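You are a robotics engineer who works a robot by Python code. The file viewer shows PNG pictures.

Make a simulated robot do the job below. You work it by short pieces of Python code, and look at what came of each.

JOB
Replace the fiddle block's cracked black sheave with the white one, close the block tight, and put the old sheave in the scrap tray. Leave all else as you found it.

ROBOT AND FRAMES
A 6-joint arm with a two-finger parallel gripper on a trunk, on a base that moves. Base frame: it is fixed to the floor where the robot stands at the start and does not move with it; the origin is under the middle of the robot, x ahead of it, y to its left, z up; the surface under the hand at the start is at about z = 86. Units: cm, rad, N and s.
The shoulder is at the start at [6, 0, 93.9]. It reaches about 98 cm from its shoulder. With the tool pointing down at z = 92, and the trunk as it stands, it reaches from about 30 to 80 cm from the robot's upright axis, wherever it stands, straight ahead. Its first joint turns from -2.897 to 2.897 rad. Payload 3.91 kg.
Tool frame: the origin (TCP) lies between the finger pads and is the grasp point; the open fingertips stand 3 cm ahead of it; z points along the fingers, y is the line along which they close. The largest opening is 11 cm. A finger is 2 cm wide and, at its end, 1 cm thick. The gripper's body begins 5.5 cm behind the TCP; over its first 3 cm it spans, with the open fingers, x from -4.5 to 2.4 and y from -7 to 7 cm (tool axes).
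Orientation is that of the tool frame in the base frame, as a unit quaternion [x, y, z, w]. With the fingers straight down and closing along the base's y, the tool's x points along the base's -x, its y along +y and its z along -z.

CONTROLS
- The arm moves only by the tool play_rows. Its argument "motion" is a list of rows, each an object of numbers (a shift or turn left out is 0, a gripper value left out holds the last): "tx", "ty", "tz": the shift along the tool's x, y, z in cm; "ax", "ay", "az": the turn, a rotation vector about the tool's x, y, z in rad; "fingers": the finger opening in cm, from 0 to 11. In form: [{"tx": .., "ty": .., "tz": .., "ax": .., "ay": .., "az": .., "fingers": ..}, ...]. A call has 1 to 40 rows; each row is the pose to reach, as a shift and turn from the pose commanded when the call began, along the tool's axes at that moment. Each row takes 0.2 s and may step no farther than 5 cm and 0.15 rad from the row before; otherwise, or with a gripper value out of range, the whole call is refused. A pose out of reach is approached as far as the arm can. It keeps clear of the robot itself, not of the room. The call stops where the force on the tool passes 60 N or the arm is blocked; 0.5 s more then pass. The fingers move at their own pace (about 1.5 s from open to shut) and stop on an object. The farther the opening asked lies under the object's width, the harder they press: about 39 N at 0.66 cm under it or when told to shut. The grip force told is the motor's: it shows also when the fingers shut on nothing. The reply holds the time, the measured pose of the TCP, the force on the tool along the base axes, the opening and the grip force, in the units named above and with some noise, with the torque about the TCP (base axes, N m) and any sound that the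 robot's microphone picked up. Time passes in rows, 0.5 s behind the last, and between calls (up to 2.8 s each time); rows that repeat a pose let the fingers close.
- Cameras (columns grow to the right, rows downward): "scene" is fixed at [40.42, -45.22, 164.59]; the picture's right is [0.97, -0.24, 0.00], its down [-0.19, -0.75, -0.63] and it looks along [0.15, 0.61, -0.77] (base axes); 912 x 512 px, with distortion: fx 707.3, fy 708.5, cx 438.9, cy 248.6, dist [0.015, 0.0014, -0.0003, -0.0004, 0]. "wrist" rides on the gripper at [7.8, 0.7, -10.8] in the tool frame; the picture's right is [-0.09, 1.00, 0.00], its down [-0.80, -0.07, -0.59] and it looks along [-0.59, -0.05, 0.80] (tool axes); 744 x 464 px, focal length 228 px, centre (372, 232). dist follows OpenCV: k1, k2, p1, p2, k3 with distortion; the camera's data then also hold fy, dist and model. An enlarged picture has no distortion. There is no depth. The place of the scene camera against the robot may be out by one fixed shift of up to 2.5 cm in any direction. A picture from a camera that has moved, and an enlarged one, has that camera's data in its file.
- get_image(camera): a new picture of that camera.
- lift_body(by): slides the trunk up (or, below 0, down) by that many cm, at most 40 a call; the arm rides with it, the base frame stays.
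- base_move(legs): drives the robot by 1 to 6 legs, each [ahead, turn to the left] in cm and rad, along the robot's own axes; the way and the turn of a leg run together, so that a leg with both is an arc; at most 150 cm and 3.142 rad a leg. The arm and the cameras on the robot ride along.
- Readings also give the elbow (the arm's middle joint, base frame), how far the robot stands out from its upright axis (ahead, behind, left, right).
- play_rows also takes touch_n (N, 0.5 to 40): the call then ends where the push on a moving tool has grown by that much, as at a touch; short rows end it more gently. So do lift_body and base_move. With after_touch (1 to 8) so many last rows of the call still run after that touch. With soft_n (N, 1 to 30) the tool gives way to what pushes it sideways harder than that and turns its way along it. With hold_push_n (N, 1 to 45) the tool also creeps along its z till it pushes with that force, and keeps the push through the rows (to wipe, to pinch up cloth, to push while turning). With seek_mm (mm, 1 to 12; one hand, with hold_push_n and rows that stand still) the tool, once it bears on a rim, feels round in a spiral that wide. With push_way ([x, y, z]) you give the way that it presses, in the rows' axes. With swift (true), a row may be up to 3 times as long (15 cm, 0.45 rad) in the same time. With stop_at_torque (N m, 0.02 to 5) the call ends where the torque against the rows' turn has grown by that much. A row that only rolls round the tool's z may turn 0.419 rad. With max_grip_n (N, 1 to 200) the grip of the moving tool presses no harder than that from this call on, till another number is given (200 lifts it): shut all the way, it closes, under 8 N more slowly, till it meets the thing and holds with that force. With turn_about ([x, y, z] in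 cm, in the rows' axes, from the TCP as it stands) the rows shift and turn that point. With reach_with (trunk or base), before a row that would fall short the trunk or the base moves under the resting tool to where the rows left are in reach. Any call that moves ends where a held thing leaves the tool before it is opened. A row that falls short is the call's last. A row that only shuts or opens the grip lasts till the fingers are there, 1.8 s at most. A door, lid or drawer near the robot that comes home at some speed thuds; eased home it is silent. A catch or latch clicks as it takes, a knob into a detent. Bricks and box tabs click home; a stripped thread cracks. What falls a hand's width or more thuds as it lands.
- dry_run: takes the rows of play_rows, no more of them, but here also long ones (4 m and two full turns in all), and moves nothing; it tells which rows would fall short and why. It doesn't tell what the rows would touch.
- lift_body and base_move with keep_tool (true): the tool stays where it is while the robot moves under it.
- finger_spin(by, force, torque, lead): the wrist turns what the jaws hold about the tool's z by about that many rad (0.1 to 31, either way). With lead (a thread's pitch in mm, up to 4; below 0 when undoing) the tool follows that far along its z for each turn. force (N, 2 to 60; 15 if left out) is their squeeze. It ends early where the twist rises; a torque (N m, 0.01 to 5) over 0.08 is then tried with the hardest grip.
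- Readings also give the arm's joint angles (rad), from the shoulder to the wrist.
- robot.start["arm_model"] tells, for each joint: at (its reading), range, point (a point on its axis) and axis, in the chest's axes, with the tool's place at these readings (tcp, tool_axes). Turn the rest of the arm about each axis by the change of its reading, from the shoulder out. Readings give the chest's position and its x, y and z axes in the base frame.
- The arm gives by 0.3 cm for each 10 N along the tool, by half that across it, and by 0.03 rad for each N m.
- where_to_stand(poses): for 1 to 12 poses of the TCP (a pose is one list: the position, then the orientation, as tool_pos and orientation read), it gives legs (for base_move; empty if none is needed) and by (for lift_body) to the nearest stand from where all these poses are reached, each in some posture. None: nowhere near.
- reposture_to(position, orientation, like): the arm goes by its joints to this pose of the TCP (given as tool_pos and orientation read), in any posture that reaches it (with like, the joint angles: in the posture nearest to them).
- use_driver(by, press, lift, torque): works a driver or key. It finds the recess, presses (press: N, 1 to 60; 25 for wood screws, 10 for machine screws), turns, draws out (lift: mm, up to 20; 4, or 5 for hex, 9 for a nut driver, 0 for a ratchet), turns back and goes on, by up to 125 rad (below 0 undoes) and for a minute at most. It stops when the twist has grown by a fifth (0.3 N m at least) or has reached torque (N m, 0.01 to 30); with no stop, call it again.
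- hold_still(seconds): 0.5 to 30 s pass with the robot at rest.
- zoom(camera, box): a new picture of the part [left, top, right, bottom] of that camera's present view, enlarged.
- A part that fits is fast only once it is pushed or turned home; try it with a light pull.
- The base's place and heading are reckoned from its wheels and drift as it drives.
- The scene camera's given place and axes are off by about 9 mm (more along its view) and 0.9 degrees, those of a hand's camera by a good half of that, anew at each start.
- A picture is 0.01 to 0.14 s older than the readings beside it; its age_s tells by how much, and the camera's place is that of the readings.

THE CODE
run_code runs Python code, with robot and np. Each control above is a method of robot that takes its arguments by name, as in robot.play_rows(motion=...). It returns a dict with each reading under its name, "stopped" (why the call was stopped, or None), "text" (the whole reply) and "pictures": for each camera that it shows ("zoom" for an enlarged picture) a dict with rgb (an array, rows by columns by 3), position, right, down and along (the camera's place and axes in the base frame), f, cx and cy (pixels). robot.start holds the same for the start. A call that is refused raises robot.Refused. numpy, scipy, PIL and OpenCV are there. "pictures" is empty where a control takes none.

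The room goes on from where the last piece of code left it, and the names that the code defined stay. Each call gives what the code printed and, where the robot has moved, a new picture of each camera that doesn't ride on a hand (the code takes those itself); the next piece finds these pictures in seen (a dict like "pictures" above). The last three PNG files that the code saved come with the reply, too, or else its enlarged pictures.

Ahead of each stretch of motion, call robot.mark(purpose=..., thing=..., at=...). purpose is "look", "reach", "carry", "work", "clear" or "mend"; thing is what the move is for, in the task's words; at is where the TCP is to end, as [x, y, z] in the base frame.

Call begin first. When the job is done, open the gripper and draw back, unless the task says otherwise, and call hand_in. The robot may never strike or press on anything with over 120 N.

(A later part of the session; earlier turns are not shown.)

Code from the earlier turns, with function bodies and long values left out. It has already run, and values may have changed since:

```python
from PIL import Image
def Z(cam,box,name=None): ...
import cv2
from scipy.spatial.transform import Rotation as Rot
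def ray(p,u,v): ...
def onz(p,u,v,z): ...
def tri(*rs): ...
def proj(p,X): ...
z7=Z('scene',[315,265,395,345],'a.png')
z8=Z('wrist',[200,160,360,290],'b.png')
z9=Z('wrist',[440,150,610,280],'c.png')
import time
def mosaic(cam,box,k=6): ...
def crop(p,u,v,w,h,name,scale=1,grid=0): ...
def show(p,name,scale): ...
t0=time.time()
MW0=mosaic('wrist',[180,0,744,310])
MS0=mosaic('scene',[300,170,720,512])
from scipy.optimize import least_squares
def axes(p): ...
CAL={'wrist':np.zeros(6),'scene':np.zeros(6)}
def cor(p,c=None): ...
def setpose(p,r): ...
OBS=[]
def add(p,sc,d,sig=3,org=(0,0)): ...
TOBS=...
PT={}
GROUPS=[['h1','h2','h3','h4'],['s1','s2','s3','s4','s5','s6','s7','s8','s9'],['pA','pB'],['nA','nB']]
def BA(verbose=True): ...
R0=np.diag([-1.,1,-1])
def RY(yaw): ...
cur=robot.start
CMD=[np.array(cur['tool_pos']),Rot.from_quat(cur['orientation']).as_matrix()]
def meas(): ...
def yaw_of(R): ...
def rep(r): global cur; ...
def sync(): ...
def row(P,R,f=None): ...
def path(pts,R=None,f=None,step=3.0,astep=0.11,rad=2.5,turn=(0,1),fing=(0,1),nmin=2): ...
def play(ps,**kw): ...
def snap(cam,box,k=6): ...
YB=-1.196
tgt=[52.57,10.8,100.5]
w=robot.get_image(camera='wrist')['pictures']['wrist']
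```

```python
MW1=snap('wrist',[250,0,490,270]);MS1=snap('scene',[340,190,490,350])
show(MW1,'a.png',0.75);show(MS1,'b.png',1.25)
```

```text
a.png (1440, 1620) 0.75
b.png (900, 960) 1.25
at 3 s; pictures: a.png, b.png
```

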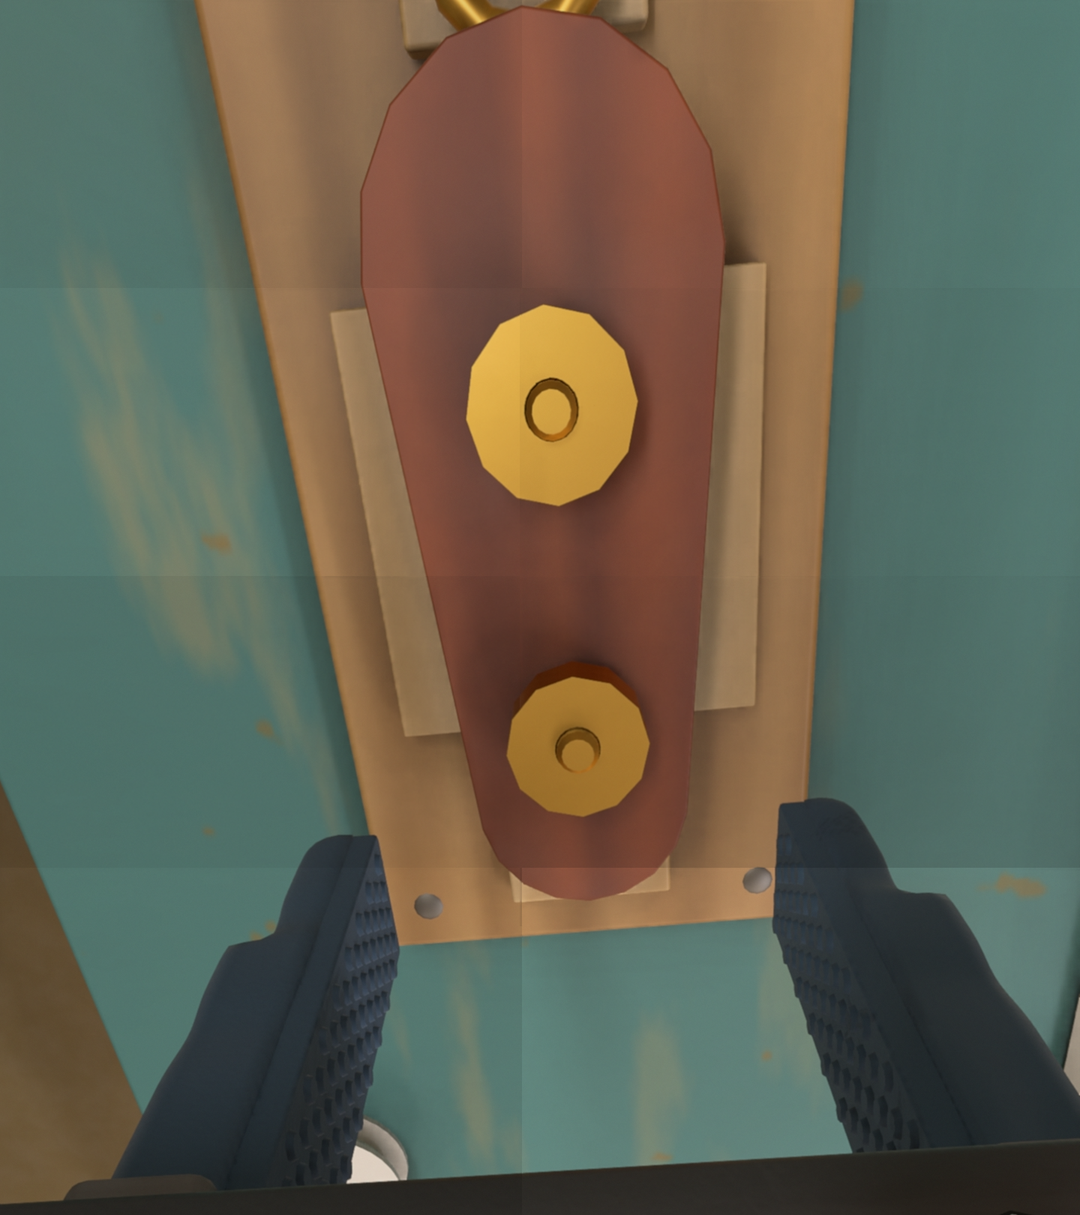

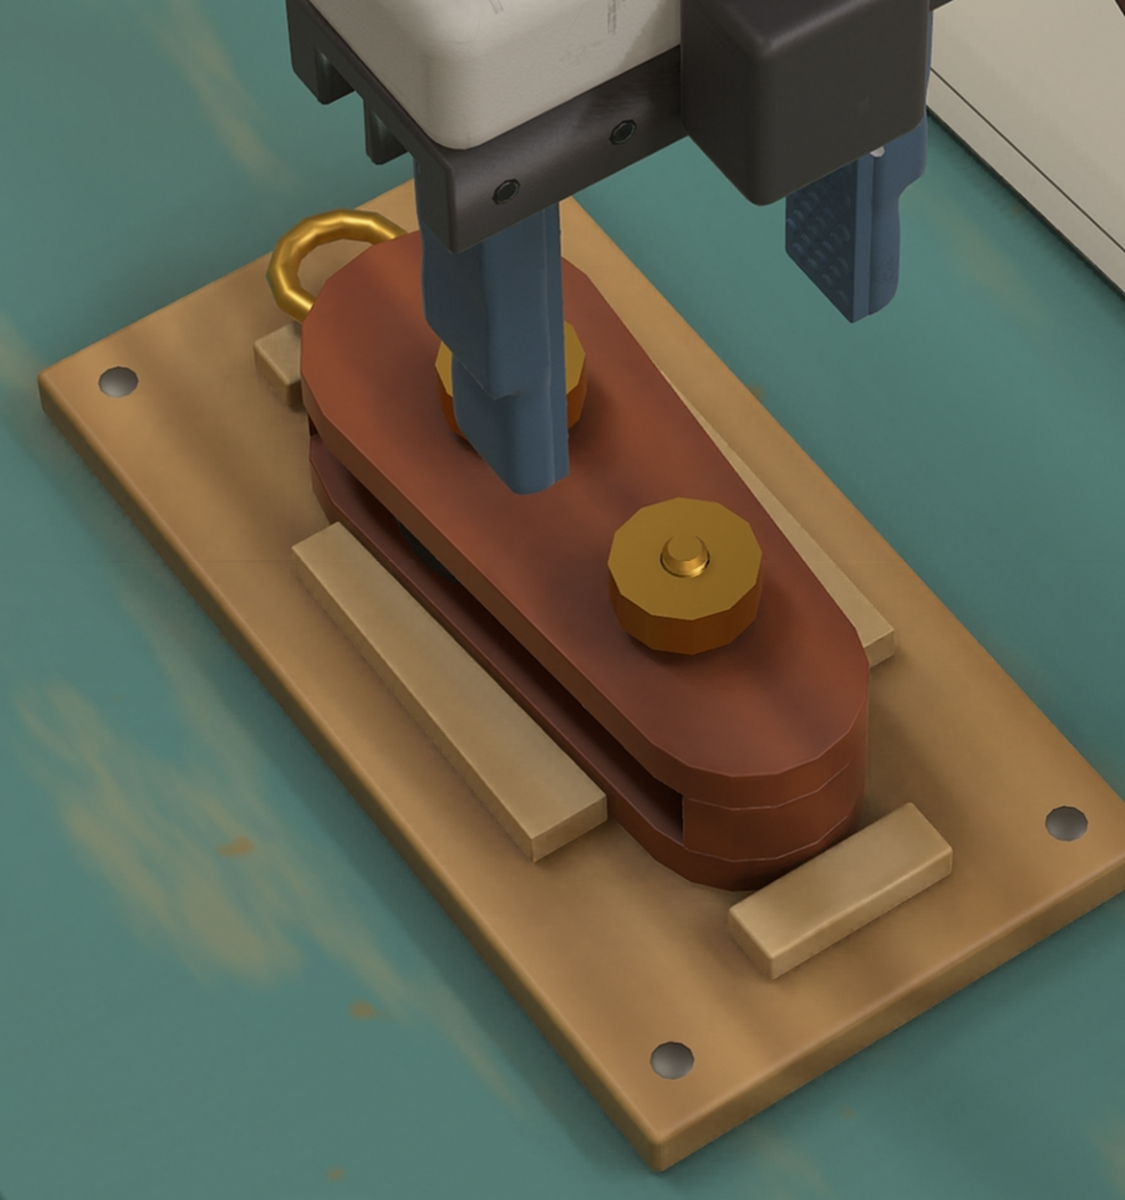

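```python
add(MW1,.75,dict(pA=(551.5,411),pB=(578,754),h1=(428,906.5),h2=(757,880),s1=(218,543),s2=(265,729),s3=(209,831),s4=(661,1157),s5=(766,1055),s6=(1020,885)))
add(MS0,.5,dict(s5=(650,500),s6=(691,349)))
add(MS1,1.25,dict(h4=(118,381),h1=(672,1060),h2=(1066,823.5),pB=(684,549),s1=(236,847),s2=(363,1010),s3=(336,1175)),sig=1.5)
def addT(p,sc,L,sig=3):
    for X,(u,v) in L: TOBS.append((p,X,(u+.5)/sc-.5,(v+.5)/sc-.5,sig))
h=2.755
addT(MW1,.75,[([1,-h,3],(376,836)),([-1,-h,3],(399,946)),([1,h,3],(780,804)),([-1,h,3],(773,917))],3)
addT(MS1,1.25,[([-1,h,3],(853,322)),([1,h,3],(786,250)),([-1,-h,3],(568,474))],3)
TOBS=[o for o in TOBS if o[0] is not z7]
FG=np.zeros(3)
def BA():
    global FG
    names=sorted({o[1] for o in OBS})
    for n in names:
        if n not in PT:
            o=[o for o in OBS if o[1]==n][0]; PT[n]=onz(cor(o[0]),o[2],o[3],87)
    x0=np.concatenate([CAL['wrist'],CAL['scene']]+[PT[n] for n in names]+[FG])
    def f(x):
        c={'wrist':x[:6],'scene':x[6:12]};P={n:x[12+3*i:15+3*i] for i,n in enumerate(names)}
        r=[];cache={}
        def g(p):
            if id(p) not in cache: cache[id(p)]=cor(p,c[p['cam']])
            return cache[id(p)]
        for p,n,u,v,s in OBS: r+=list((proj(g(p),P[n])-[u,v])/s)
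        for p,X,u,v,s in TOBS: r+=list((proj(g(p),p['T']+p['R']@(np.array(X)+np.sign(X)*x[-3:]))-[u,v])/s)
        r+=list(x[:3]/[.4,.4,.7])+list(x[3:6]/.009)+list(x[6:9]/1.8)+list(x[9:12]/.016)+list(x[-3:]/[.1,.1,.15])
        for G in GROUPS:
            zs=np.array([P[n][2] for n in G if n in P])
            if len(zs): r+=list((zs-zs.mean())/.02)
        return np.array(r)
    s=least_squares(f,x0,loss='soft_l1',f_scale=2)
    x=s.x;sd=np.sqrt(np.diag(np.linalg.pinv(s.jac.T@s.jac)))
    CAL['wrist']=x[:6];CAL['scene']=x[6:12];FG=x[-3:]
    print('wrist',x[:6],sd[:6]);print('scene',x[6:12],sd[6:12]);print('FG',FG,sd[-3:])
    for i,n in enumerate(names):
        PT[n]=x[12+3*i:15+3*i];print(n,PT[n],sd[12+3*i:15+3*i])
    r=f(x);print('rms',np.sqrt(np.mean(r**2)))
    for i,o in enumerate(OBS+TOBS):
        if np.abs(r[2*i:2*i+2]).max()>1.3: print('  res',i,o[0]['cam'],o[1],r[2*i:2*i+2]*o[4])
BA()
w1=cor(MW1);s1=cor(MS1)
def W(u,v):return ray(w1,u/.75,v/.75)
def S(u,v):return ray(s1,u/1.25,v/1.25)
print('cheek tip',tri(W(590,900),S(819,759)),tri(W(590,900),S(779,773)))
print('rail',tri(W(405,737),S(532,840)),tri(W(331,313),S(292,547)))
for z in (91.8,92,92.2):
    print(z,[onz(w1,u/.75,v/.75,z) for u,v in[(507,753),(649,742),(573,677),(583,816)]],[onz(s1,u/1.25,v/1.25,z) for u,v in[(608,565),(762,553),(678,498),(692,619)]])
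```

```text
wrist [-0.343  0.542  1.016  0.001 -0.004  0.001] [0.041 0.114 0.161 0.004 0.002 0.003]
scene [-0.447 -0.919  1.699 -0.004 -0.006 -0.002] [0.463 0.499 0.44  0.006 0.005 0.003]
FG [-0.088  0.057  0.002] [0.017 0.026 0.147]
h1 [50.598  3.995 87.449] [0.038 0.04  0.185]
h2 [58.433  7.077 87.449] [0.047 0.045 0.186]
h3 [51.824 24.12  87.448] [0.1   0.146 0.187]
h4 [43.964 21.042 87.447] [0.084 0.136 0.187]
pA [50.544 15.799 92.475] [0.044 0.063 0.166]
pB [52.492 10.774 92.478] [0.033 0.041 0.165]
s1 [44.287 10.912 86.261] [0.065 0.068 0.186]
s2 [45.787  7.019 86.258] [0.055 0.052 0.186]
s3 [44.713  3.896 86.255] [0.06  0.049 0.186]
s4 [59.746 -3.525 86.258] [0.06  0.066 0.188]
s5 [61.403  1.242 86.258] [0.064 0.065 0.187]
s6 [65.637  8.392 86.258] [0.09  0.067 0.187]
sh [49.778 -6.707 87.771] [0.08  0.074 0.22 ]
rms 0.48586051298104677
  res 39 wrist [1, -5.5, 3] [-8.66   1.087]
  res 40 wrist [-1, -5.5, 3] [-7.893 -4.577]
cheek tip (array([53.924,  7.1  , 90.861]), [0.0065253189716261055, 0.006525318971610688]) (array([53.576,  7.087, 90.777]), [0.3511885385309859, 0.35118853853099646])
rail (array([49.179,  8.508, 88.15 ]), [0.004094105993760943, 0.004094105993767266]) (array([46.359, 15.815, 88.171]), [0.010114284145284154, 0.010114284145292092])
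91.8 [array([51.279, 10.153, 91.8  ]), array([53.813, 11.11 , 91.8  ]), array([52.079, 11.87 , 91.8  ]), array([53.052,  9.33 , 91.8  ])] [array([51.256, 11.285, 91.8  ]), array([53.884, 10.899, 91.8  ]), array([52.762, 12.422, 91.8  ]), array([52.384,  9.808, 91.8  ])]
92 [array([51.268, 10.228, 92.   ]), array([53.775, 11.175, 92.   ]), array([52.059, 11.927, 92.   ]), array([53.022,  9.413, 92.   ])] [array([51.226, 11.133, 92.   ]), array([53.846, 10.749, 92.   ]), array([52.728, 12.267, 92.   ]), array([52.351,  9.66 , 92.   ])]
92.2 [array([51.257, 10.302, 92.2  ]), array([53.738, 11.239, 92.2  ]), array([52.04 , 11.983, 92.2  ]), array([52.993,  9.496, 92.2  ])] [array([51.196, 10.982, 92.2  ]), array([53.809, 10.598, 92.2  ]), array([52.694, 12.112, 92.2  ]), array([52.318,  9.512, 92.2  ])]
at 3 s; pictures: none, as the robot has not moved
```

```python
Z('scene',[455,20,515,80],'c.png')
pB=PT['pB'].copy();pA=PT['pA'].copy()
robot.mark(purpose='reach',thing='thumb nut of the fiddle block',at=[pB[0],pB[1],94.08])
play(path([[pB[0]+.04,pB[1]+.01,94.08]],RY(-1.471),4.2,step=2,turn=(0,.8)),touch_n=6)
MW2=snap('wrist',[310,150,434,270]);MS2=snap('scene',[360,210,510,295])
show(MW2,'a.png',1.25);show(MS2,'b.png',1.25)
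```

```text
c.png {'position': [40.42, -45.22, 164.59], 'right': [0.9698, -0.244, 0.0], 'down': [-0.1888, -0.7506, -0.6333], 'along': [0.1545, 0.6141, -0.7739], 'f': 6083.4, 'cx': 59.8, 'cy': 1959.4, 'age_s': 0.035, 'rgb': (514, 912, 3)}
t 6.3 pos [52.29 10.68 94.09] yaw -1.472 zaxis [-0.004 -0.002 -1.   ] F [-0.5, -0.8, 0.2] M [-0.01, 0.0, -0.02] w 4.22 g 0.0 stop None
    ['joint angles: [-0.227, 0.274, 0.0, 1.868, 0.002, 1.005, 1.698]', "joints allow a turn about the tool's z of: [1.222, -4.712]"]
a.png (744, 720) 1.25
b.png (900, 510) 1.25
at 6 s; pictures: scene, c.png, a.png, b.png
```

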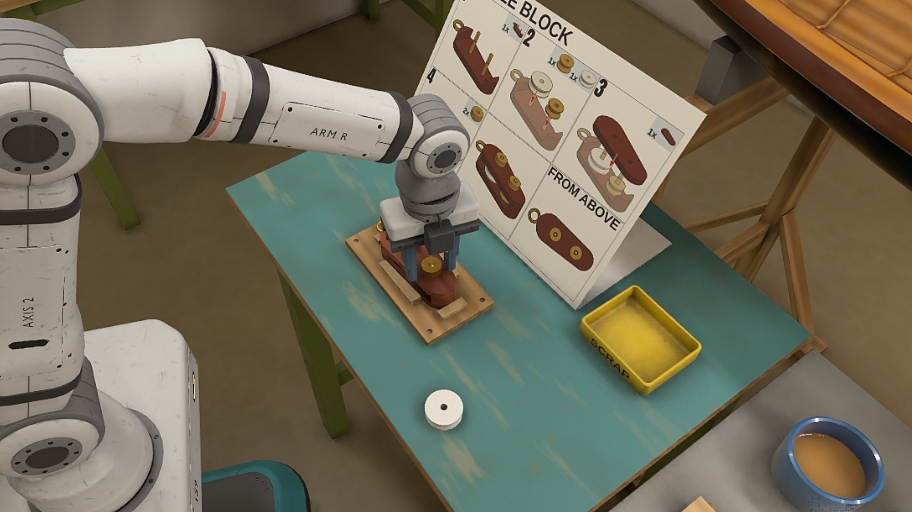

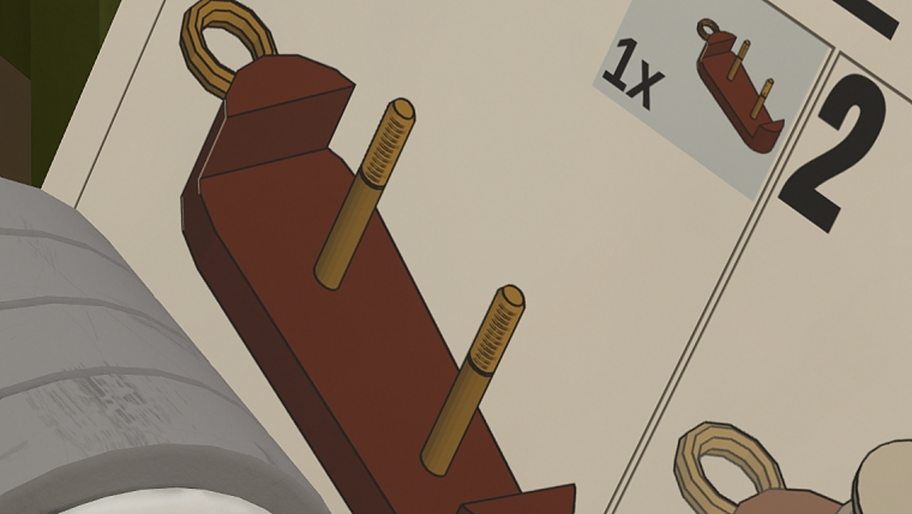

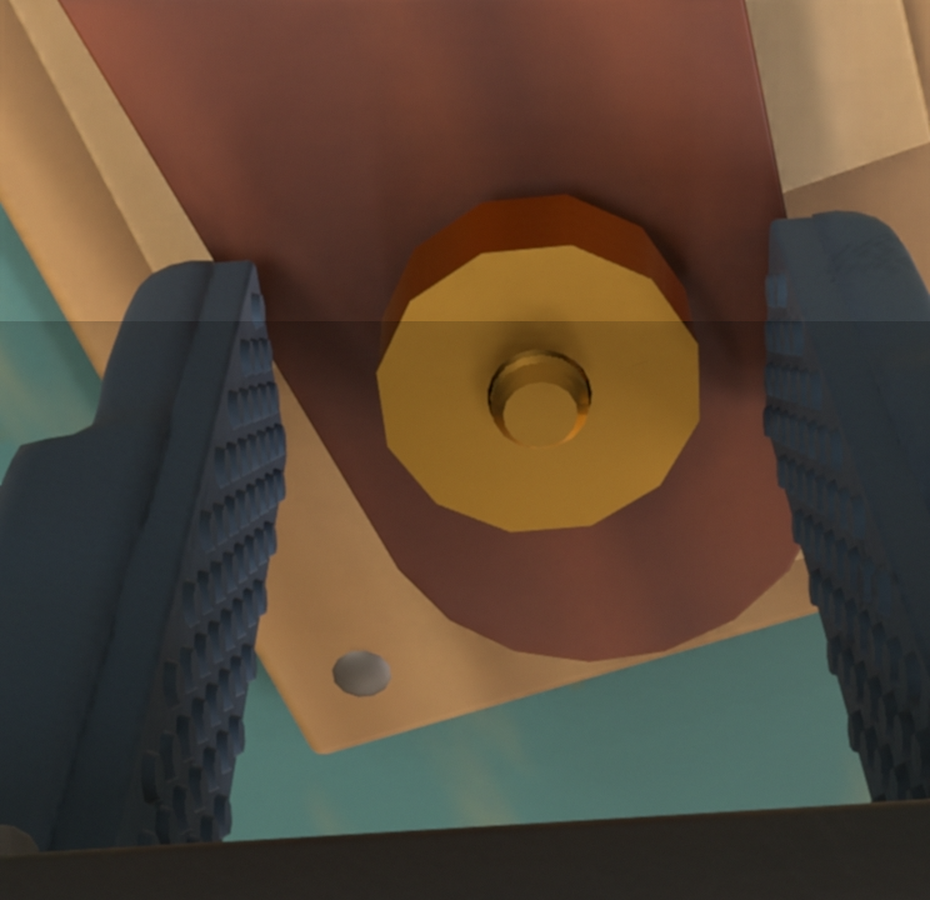

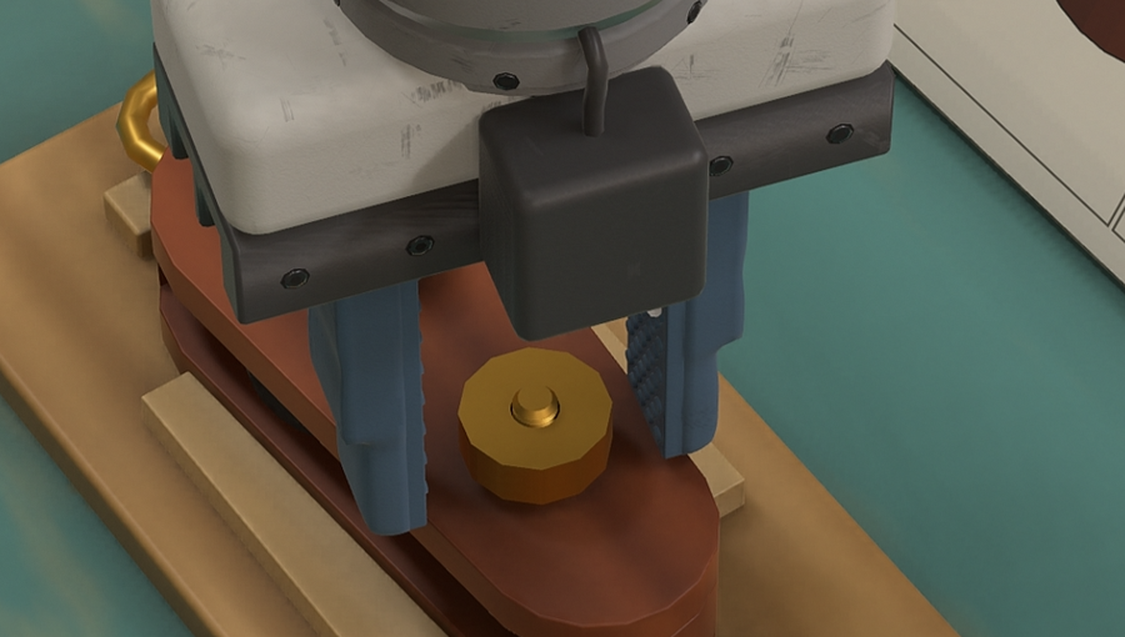

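```python
add(MW2,1.25,dict(pB=(539.5,414),h1=(362,673)),sig=2)
h=2.105
addT(MW2,1.25,[([1,-h,3],(255,262)),([1,h,3],(771,222))],3)
addT(MS2,1.25,[([-1,h,3],(667,458)),([-1,-h,3],(426,526))],2)
BA()
T,R=meas();print('pin in tool',R.T@(PT['pB']-T)); print(cur['text'])
```

```text
wrist [-0.34   0.649  0.98   0.007 -0.005 -0.002] [0.034 0.099 0.146 0.003 0.002 0.003]
scene [-0.185 -1.198  1.373 -0.008 -0.009 -0.002] [0.445 0.464 0.349 0.005 0.005 0.002]
FG [-0.078  0.068  0.005] [0.015 0.019 0.147]
h1 [50.552  4.011 87.287] [0.028 0.033 0.16 ]
h2 [58.423  7.096 87.291] [0.041 0.04  0.162]
h3 [51.74  24.192 87.289] [0.089 0.11  0.162]
h4 [43.855 21.111 87.288] [0.068 0.097 0.162]
pA [50.496 15.821 92.432] [0.04  0.049 0.155]
pB [52.444 10.756 92.437] [0.02  0.024 0.153]
s1 [44.189 10.919 86.131] [0.047 0.055 0.166]
s2 [45.708  7.011 86.128] [0.04  0.046 0.166]
s3 [44.637  3.875 86.126] [0.044 0.045 0.166]
s4 [59.752 -3.543 86.124] [0.06  0.062 0.167]
s5 [61.412  1.244 86.125] [0.061 0.064 0.166]
s6 [65.654  8.43  86.125] [0.076 0.062 0.166]
sh [49.756 -6.764 87.668] [0.076 0.066 0.204]
rms 0.560937056565985
  res 41 wrist [1, -5.5, 3] [-7.541 -0.755]
  res 42 wrist [-1, -5.5, 3] [-7.009 -5.416]
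pin in tool [0.062 0.167 1.652]
clock: 6.3
tool_pos: [52.29, 10.68, 94.09]
orientation: [0.671, 0.741, -0.002, -0.001]
wrist_force: [-0.5, -0.8, 0.2]
wrist_torque: [-0.01, 0.0, -0.02]
gripper_width: 4.22
grasp_force: 0.0
joint angles: [-0.227, 0.274, 0.0, 1.868, 0.002, 1.005, 1.698]
elbow: [20.05, 3.24, 131.51]
joints allow a turn about the tool's z of: [1.222, -4.712]
trunk travel left (down, up): [-36.4, 24.6]
robot x, y, heading: [0.02, -0.02, 0.002]
stands out: [58.2, 26.0, 26.3, 26.3]
chest position: [-0.05, -0.1, 93.78]
chest axes: [[1.0, 0.0, 0.0], [0.0, 1.0, 0.0], [0.0, 0.0, 1.0]]
at 6 s; pictures: none, as the robot has not moved
```

```python
sync()
T,R=meas()
play([(T+R@[.06,.17,0.05],R,3.4)])
robot.mark(purpose='work',thing='thumb nut of the fiddle block',at=[52.45,10.76,95.6])
r=robot.finger_spin(by=-6.28,force=20,torque=1.5,lead=-1.25);rep(r);sync()
MW3=snap('wrist',[310,170,434,247]);MS3=snap('scene',[360,210,510,295])
show(MW3,'a.png',1.25);show(MS3,'b.png',1.25)
```

```text
t 6.9 pos [52.49 10.74 94.07] yaw -1.472 zaxis [-0.004 -0.002 -1.   ] F [0.8, -0.5, 0.4] M [0.01, 0.0, 0.03] w 3.43 g 0.1 stop None
    ['joint angles: [-0.229, 0.278, 0.0, 1.862, 0.0, 1.007, 1.7]', "joints allow a turn about the tool's z of: [1.222, -4.712]"]
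t 19.6 pos [52.62 10.71 94.38] yaw 1.663 zaxis [-0.01   0.001 -1.   ] F [-0.2, -0.2, 0.5] M [-0.01, 0.03, 0.01] w 3.95 g 0.0 stop None
    ['mean force: [-0.54, 0.21, -1.35]', 'joint angles: [-0.227, 0.279, 0.0, 1.85, 0.003, 1.023, -1.438]', 'fingers rolled: -6.283', 'strokes: 3']
a.png (744, 462) 1.25
b.png (900, 510) 1.25
at 20 s; pictures: scene, a.png, b.png
```

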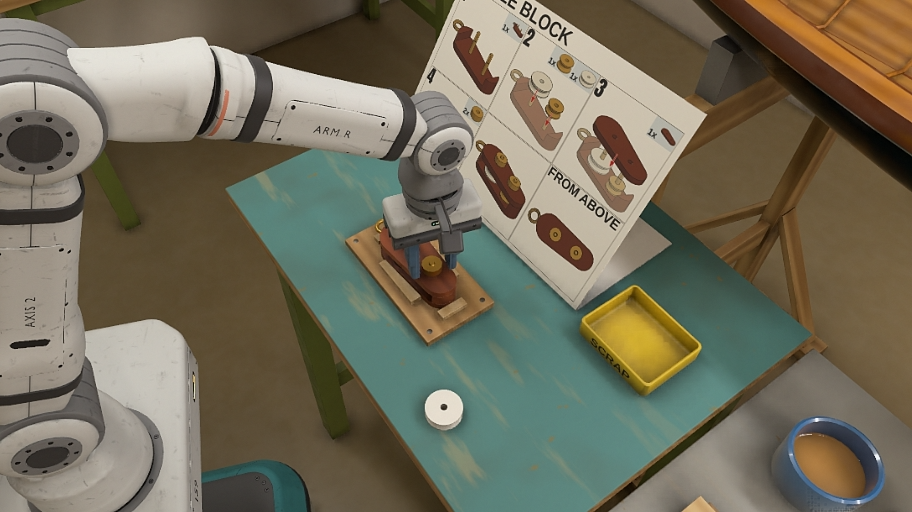

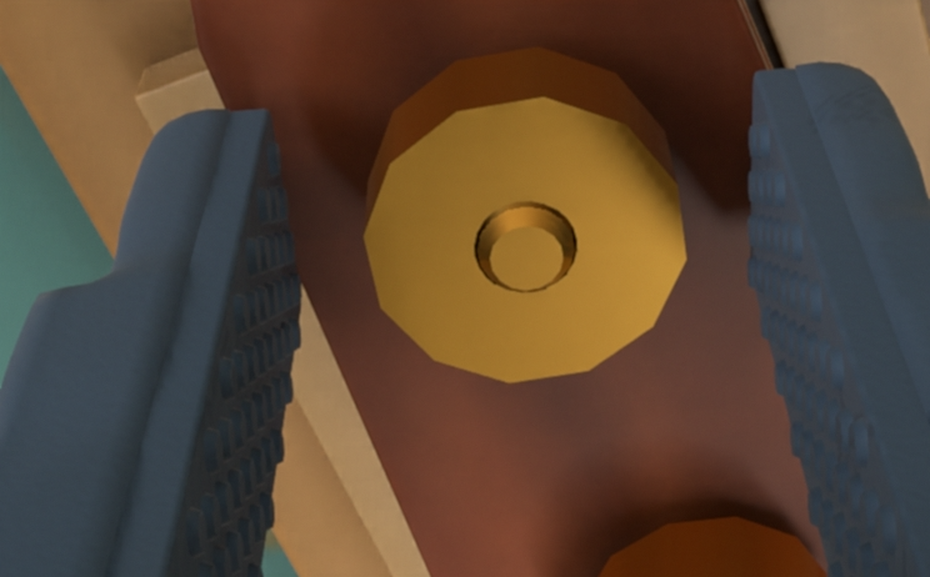

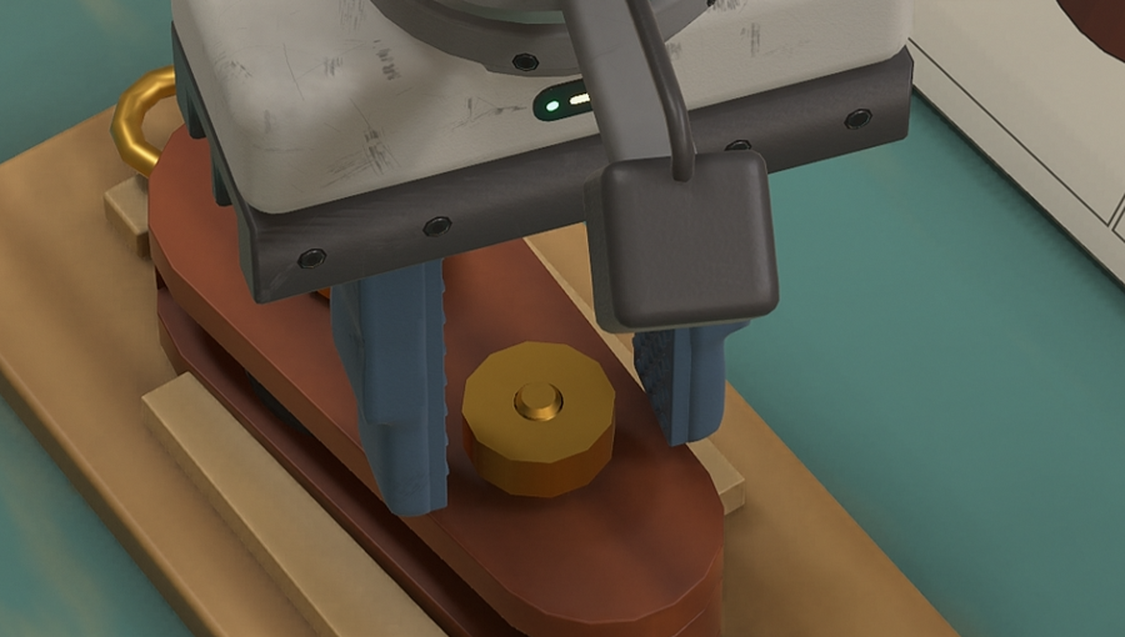

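```python
r=robot.finger_spin(by=-31,force=15,lead=-1.25);rep(r);sync()
def look(wb=[310,170,434,247],sb=[360,210,510,295],sc=1.25):
    global LW,LS
    LW=snap('wrist',wb);LS=snap('scene',sb)
    show(LW,'a.png',sc);show(LS,'b.png',sc);return LW,LS
look();
```

```text
t 67.7 pos [52.54 10.89 95.32] yaw 2.897 zaxis [-0.012 -0.003 -1.   ] F [0.3, -0.1, -0.2] M [-0.04, 0.02, 0.04] w 2.43 g 14.3 stop it has come off its thread and is still held
    ['joint angles: [-0.229, 0.269, 0.0, 1.836, 0.0, 1.047, -2.667]', 'fingers rolled: -20.071', 'strokes: 7', 'stopped: it has come off its thread and is still held']
a.png (744, 462) 1.25
b.png (900, 510) 1.25
at 68 s; pictures: scene, a.png, b.png
```

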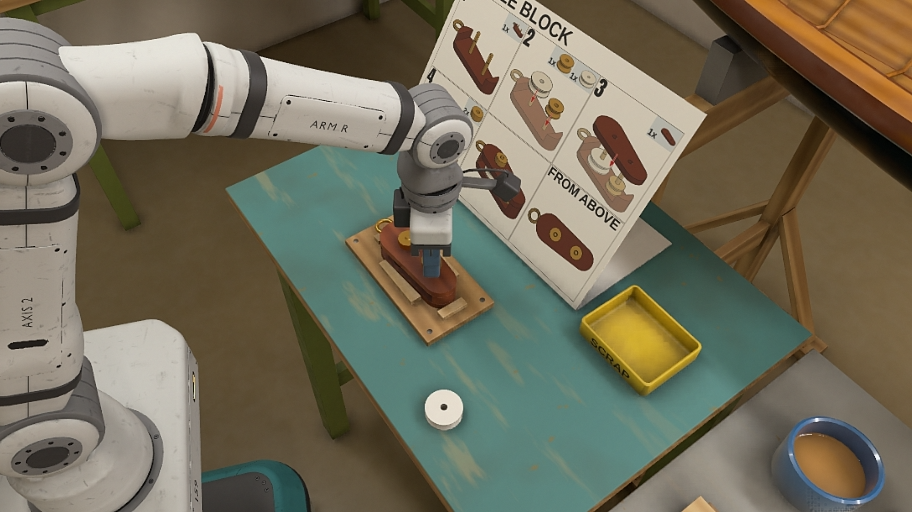

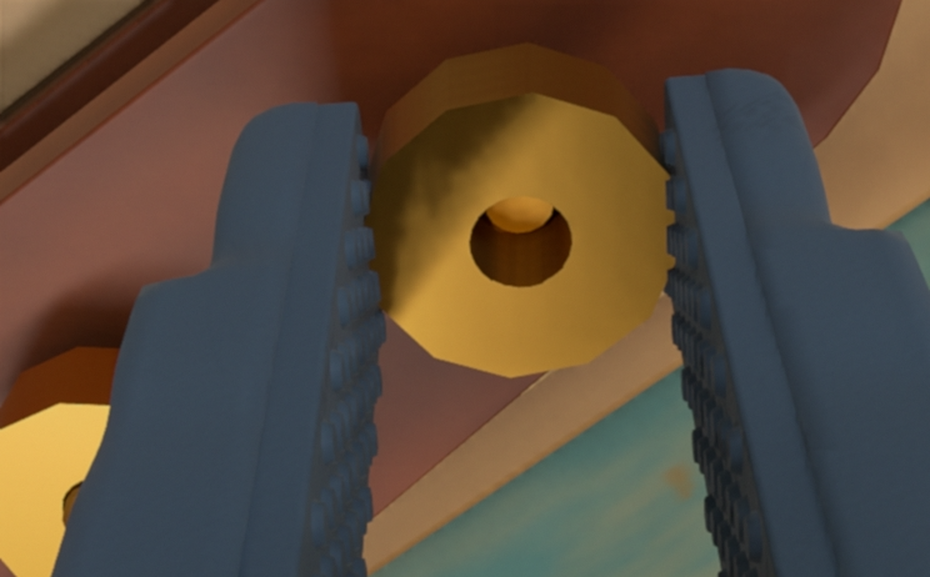

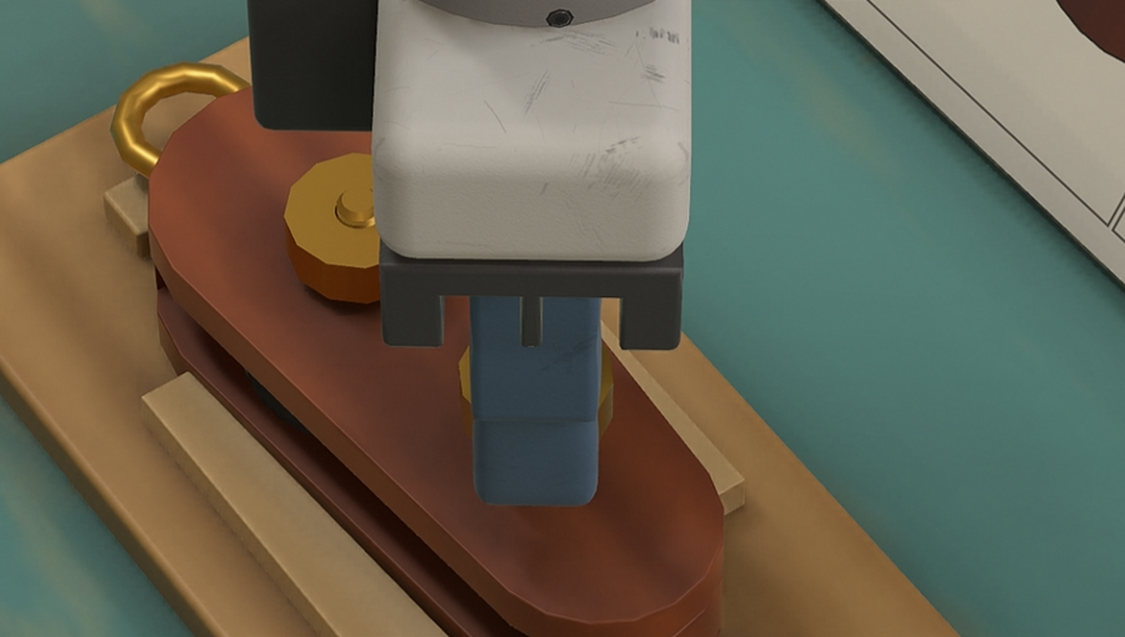

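```python
NB_hold=(LW,LS)
T,R=meas()
parkB=np.array([53.0,-0.4])
robot.mark(purpose='carry',thing='first thumb nut',at=[*parkB,89.6])
play(path([T+[0.01,0,1.6]],step=1.0),touch_n=5)
if not cur['stopped']:
    play(path([T+[0,0,3.5],[*parkB,96],[*parkB,90.6]],RY(1.5),step=3,astep=.115))
    play(path([[*parkB,89.2]],step=.3),touch_n=2.5)
look(sb=[380,300,530,385]);
```

```text
t 68.8 pos [52.64 10.75 96.91] yaw 2.897 zaxis [-0.012 -0.003 -1.   ] F [-0.8, -0.4, -0.8] M [-0.01, 0.02, -0.01] w 2.4 g 38.0 stop None
    ['joint angles: [-0.227, 0.253, 0.0, 1.812, 0.0, 1.089, -2.669]', "joints allow a turn about the tool's z of: [5.585, -0.349]"]
t 72.2 pos [53.09 -0.36 90.65] yaw 1.504 zaxis [ 0.003 -0.    -1.   ] F [0.5, 0.4, -0.4] M [-0.03, 0.0, -0.02] w 2.4 g 37.5 stop None
    ['joint angles: [0.009, 0.304, 0.0, 1.929, -0.002, 0.908, -1.513]', "joints allow a turn about the tool's z of: [4.538, -1.396]"]
t 74.2 pos [53.11 -0.51 89.48] yaw 1.504 zaxis [ 0.003 -0.    -1.   ] F [0.7, -0.5, 1.5] M [0.01, 0.0, -0.01] w 2.4 g 37.4 stop stopped in row 7: the force on the tool changed by as much as was asked; the commanded pose now lies on the row's line, as far along as the tool got
    ['joint angles: [0.009, 0.319, 0.0, 1.939, 0.0, 0.88, -1.515]', "joints allow a turn about the tool's z of: [4.538, -1.396]", "stopped in row 7: the force on the tool changed by as much as was asked; the commanded pose now lies on the row's line, as far along as the tool got"]
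a.png (744, 462) 1.25
b.png (900, 510) 1.25
at 74 s; pictures: scene, a.png, b.png
```

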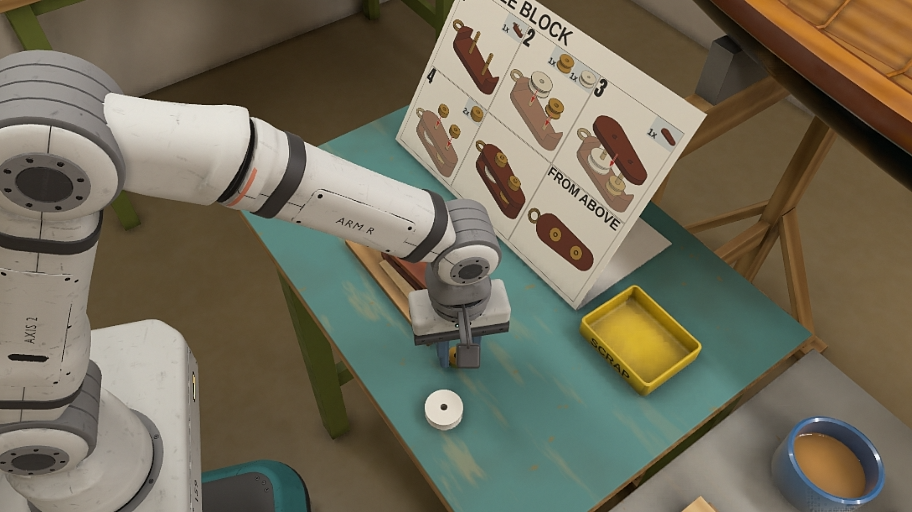

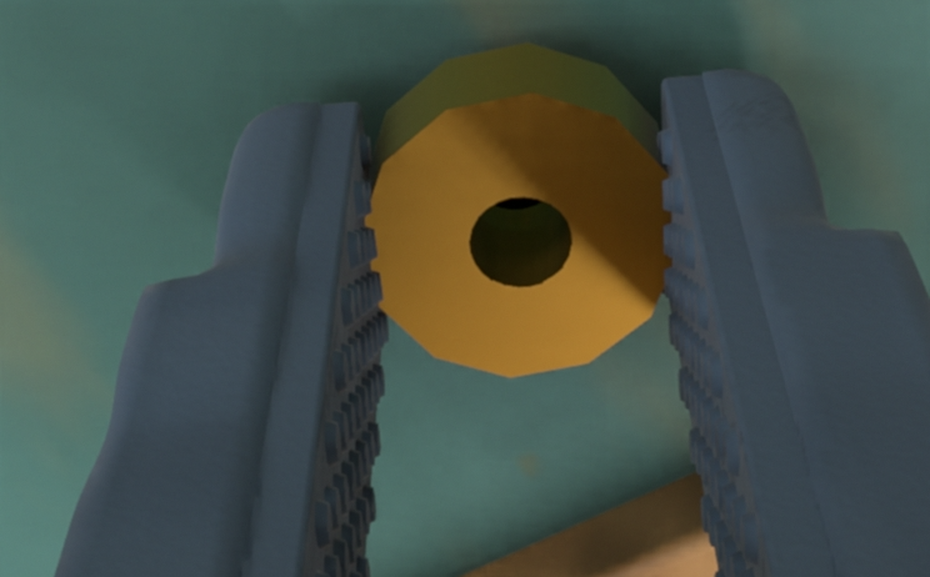

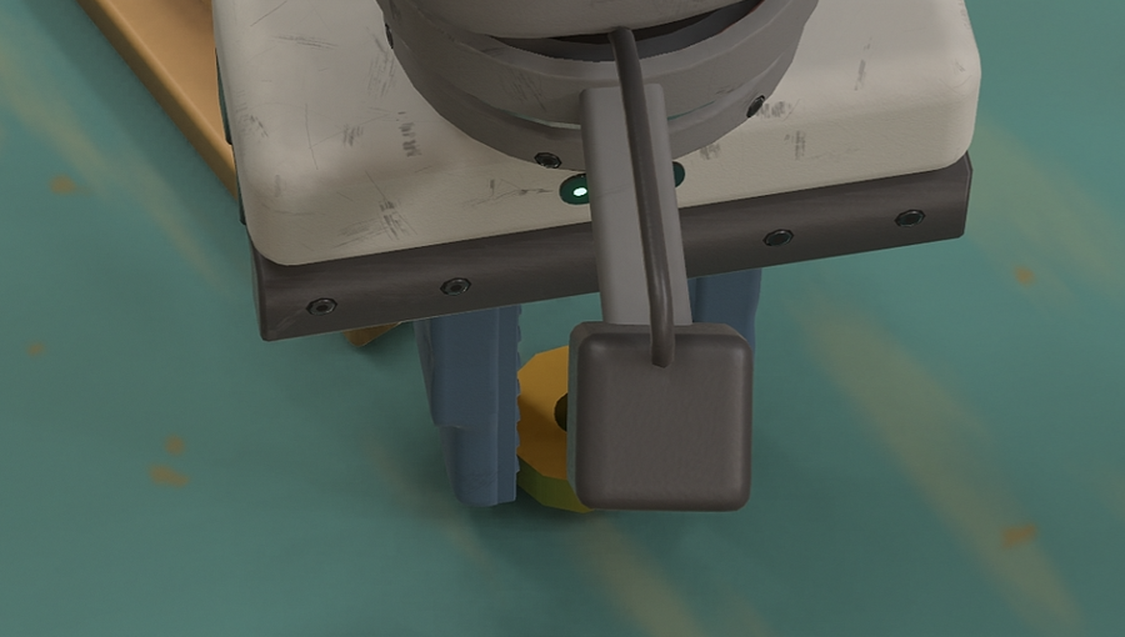

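```python
PARK={'B':meas()};NB_park=(LW,LS)
T,R=meas()
robot.mark(purpose='clear',thing='first thumb nut',at=list(T+[0,0,2]))
play([(T,R,4.2)])
robot.mark(purpose='reach',thing='second thumb nut',at=[pA[0],pA[1],94.0])
pA=PT['pA'].copy()
play(path([[T[0],T[1],98.5],[pA[0],pA[1],98.5],[pA[0],pA[1],95.6]],RY(-0.934),step=3,astep=.115,turn=(.1,.95)))
look(wb=[300,130,448,270]);
```

```text
t 75.0 pos [53.12 -0.51 89.45] yaw 1.504 zaxis [ 0.003 -0.    -1.   ] F [-0.1, 0.0, -0.2] M [0.01, -0.01, 0.04] w 4.2 g 0.1 stop None
    ['mean force: [0.06, 0.01, 0.56]', 'joint angles: [0.009, 0.321, 0.0, 1.939, 0.0, 0.88, -1.515]', "joints allow a turn about the tool's z of: [4.538, -1.396]"]
t 81.3 pos [50.61 15.87 95.61] yaw -0.931 zaxis [ 0.002 -0.001 -1.   ] F [-0.3, 0.2, 0.9] M [-0.03, -0.02, -0.01] w 4.2 g 0.1 stop None
    ['joint angles: [-0.342, 0.246, 0.0, 1.859, -0.003, 1.035, 1.276]', "joints allow a turn about the tool's z of: [1.745, -4.189]"]
a.png (888, 840) 1.25
b.png (900, 510) 1.25
at 81 s; pictures: scene, a.png, b.png
```

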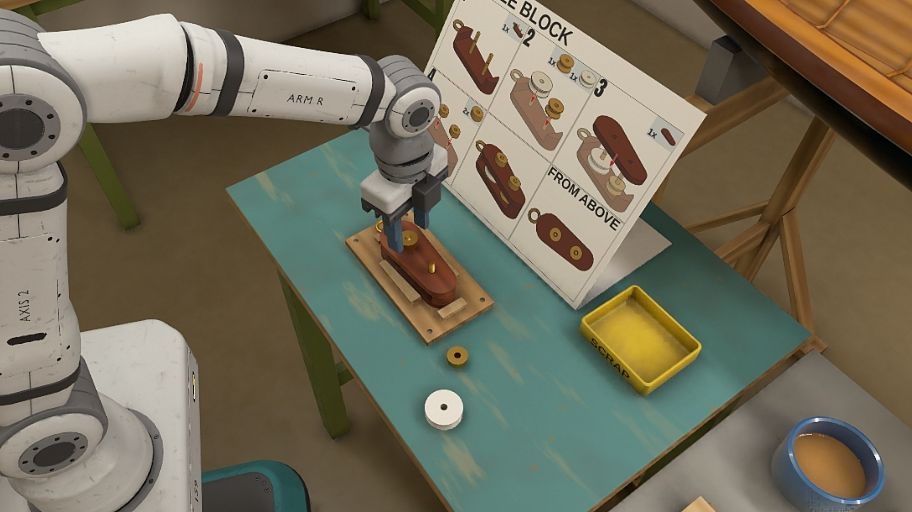

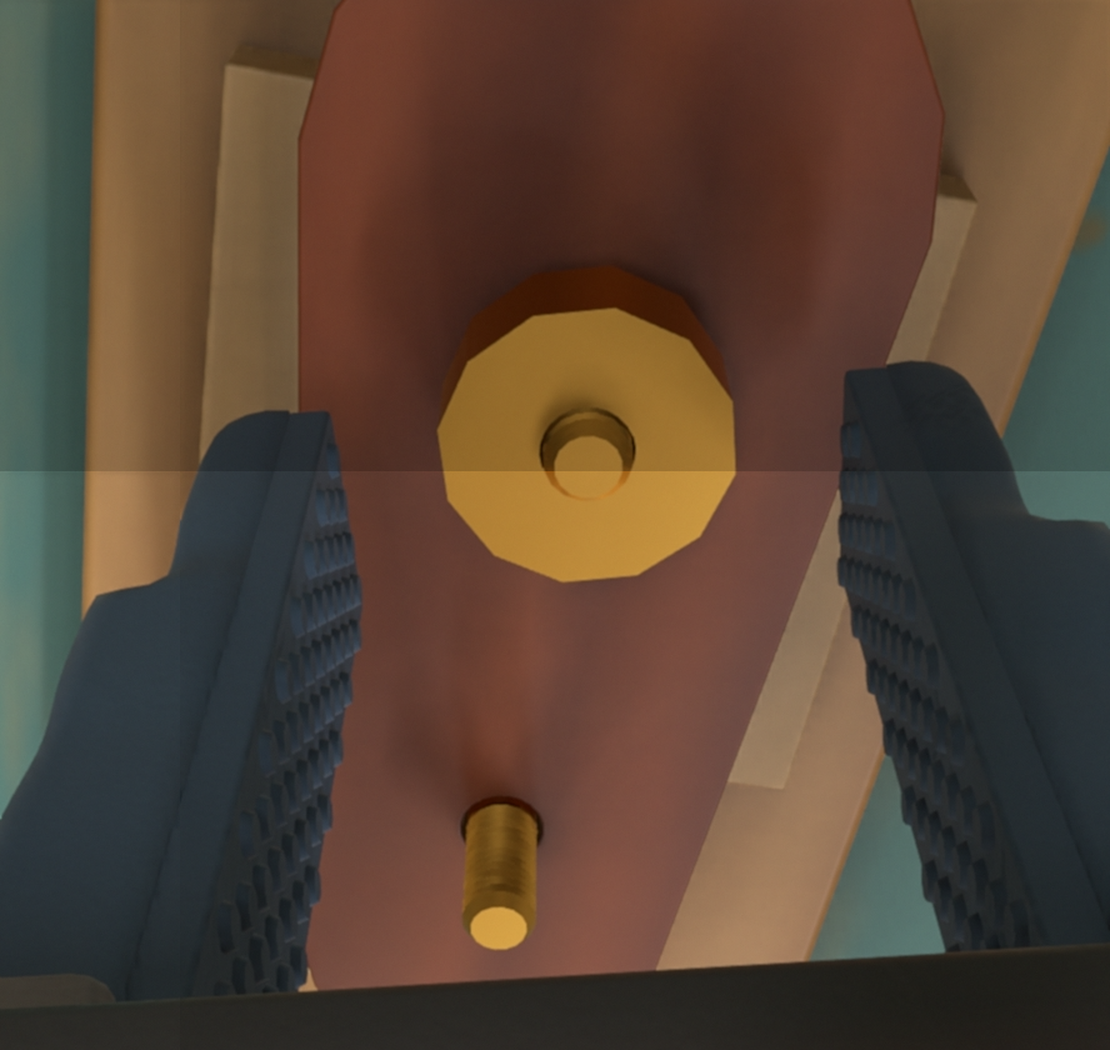

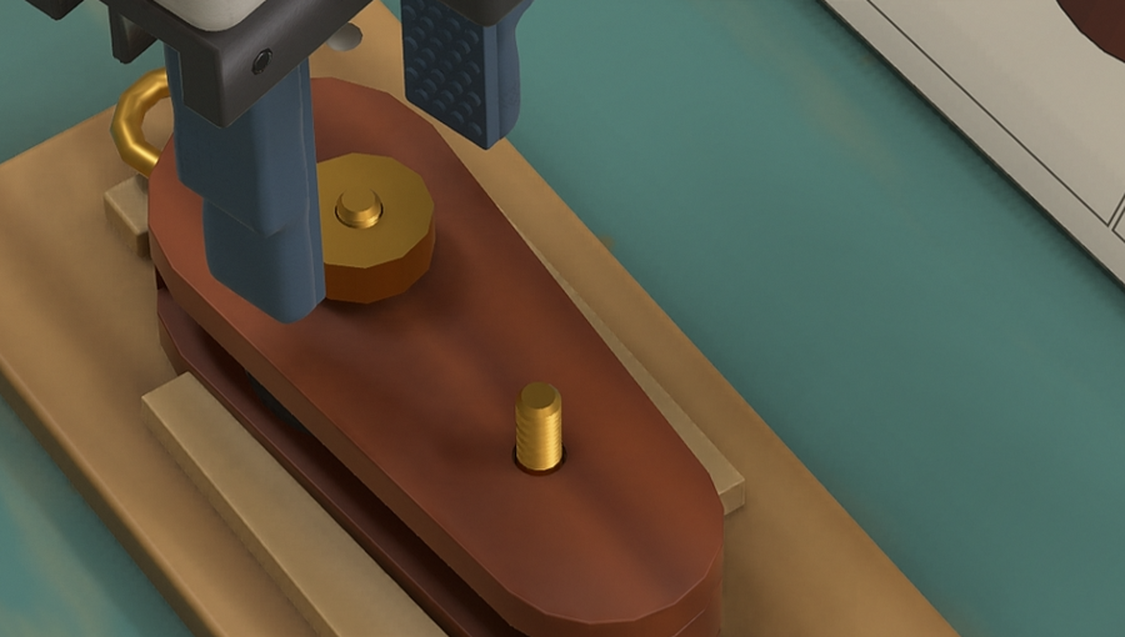

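```python
MW4,MS4=LW,LS
add(MW4,1.25,dict(pA2=(588,466),pB2=(498.5,927.5)),sig=2)
add(MS4,1.25,dict(pA2=(357.5,200),pB2=(538,396)),sig=1.5)
add(MW3,1.25,dict(pB2=(526,258)),sig=3)
h=2.1
addT(MS4,1.25,[([-1,h,3],(487,150)),([1,h,3],(407,100)),([-1,-h,3],(325,298))],2)
GROUPS[2]+=['pA2','pB2']
BA()
T,R=meas();print('pin in tool',R.T@(PT['pA2']-T))
pA=PT['pA2'].copy()
sync()
play(path([[pA[0],pA[1],93.98]],RY(-0.934),3.4,step=1),touch_n=6)
T,R=meas();e=R.T@(PT['pA2']-T);print(e)
if np.hypot(*e[:2])<.15 and not cur['stopped']:
    robot.mark(purpose='work',thing='second thumb nut',at=[pA[0],pA[1],95.2])
    r=robot.finger_spin(by=-31,force=20,torque=1.5,lead=-1.25);rep(r);sync()
look();
```

```text
wrist [-0.374  0.645  0.9    0.006 -0.003 -0.   ] [0.03  0.098 0.136 0.003 0.002 0.002]
scene [-0.344 -0.788  1.175 -0.003 -0.008 -0.002] [0.395 0.41  0.314 0.004 0.004 0.002]
FG [-0.076  0.079  0.001] [0.014 0.016 0.146]
h1 [50.551  4.038 87.343] [0.027 0.032 0.16 ]
h2 [58.436  7.135 87.349] [0.039 0.039 0.162]
h3 [51.764 24.292 87.346] [0.075 0.097 0.162]
h4 [43.856 21.201 87.346] [0.052 0.083 0.162]
pA [50.492 15.861 92.534] [0.036 0.043 0.151]
pA2 [50.401 15.858 92.538] [0.024 0.025 0.15 ]
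pB [52.435 10.798 92.527] [0.019 0.022 0.15 ]
pB2 [52.465 10.868 92.55 ] [0.022 0.032 0.15 ]
s1 [44.189 10.966 86.184] [0.04  0.049 0.166]
s2 [45.705  7.049 86.181] [0.037 0.041 0.166]
s3 [44.629  3.904 86.177] [0.042 0.042 0.166]
s4 [59.759 -3.528 86.177] [0.059 0.061 0.167]
s5 [61.43   1.266 86.179] [0.059 0.062 0.166]
s6 [65.688  8.467 86.18 ] [0.072 0.056 0.166]
sh [49.745 -6.753 87.677] [0.072 0.064 0.202]
rms 0.7509280583169647
  res 5 wrist pB [-2.069  3.932]
  res 44 scene pB2 [-2.343 -1.397]
  res 45 wrist pB2 [ -2.966 -15.116]
  res 46 wrist [1, -5.5, 3] [-6.587  0.065]
  res 55 scene [1, 2.755, 3] [4.169 2.855]
  res 57 wrist [1, -2.105, 3] [-1.37   4.756]
  res 59 scene [-1, 2.105, 3] [-1.687  4.305]
  res 60 scene [-1, -2.105, 3] [-0.675  3.897]
pin in tool [ 0.121 -0.178  3.072]
t 82.4 pos [50.3  15.88 93.92] yaw -0.941 zaxis [-0.007 -0.001 -1.   ] F [-0.7, 0.4, -0.4] M [-0.01, 0.0, 0.0] w 3.42 g 0.2 stop None
    ['joint angles: [-0.344, 0.264, 0.0, 1.883, 0.002, 1.0, 1.283]', "joints allow a turn about the tool's z of: [1.745, -4.189]"]
[-0.082  0.077  1.381]
t 139.8 pos [50.3  15.92 95.04] yaw 2.897 zaxis [-0.002  0.    -1.   ] F [-0.6, 0.6, 0.7] M [0.0, -0.01, -0.03] w 2.44 g 17.7 stop it has come off its thread and is still held
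    ['joint angles: [-0.344, 0.253, 0.0, 1.866, 0.0, 1.025, -2.553]', 'fingers rolled: -25.831', 'strokes: 9', 'stopped: it has come off its thread and is still held']
a.png (744, 462) 1.25
b.png (900, 510) 1.25
at 140 s; pictures: scene, a.png, b.png
```

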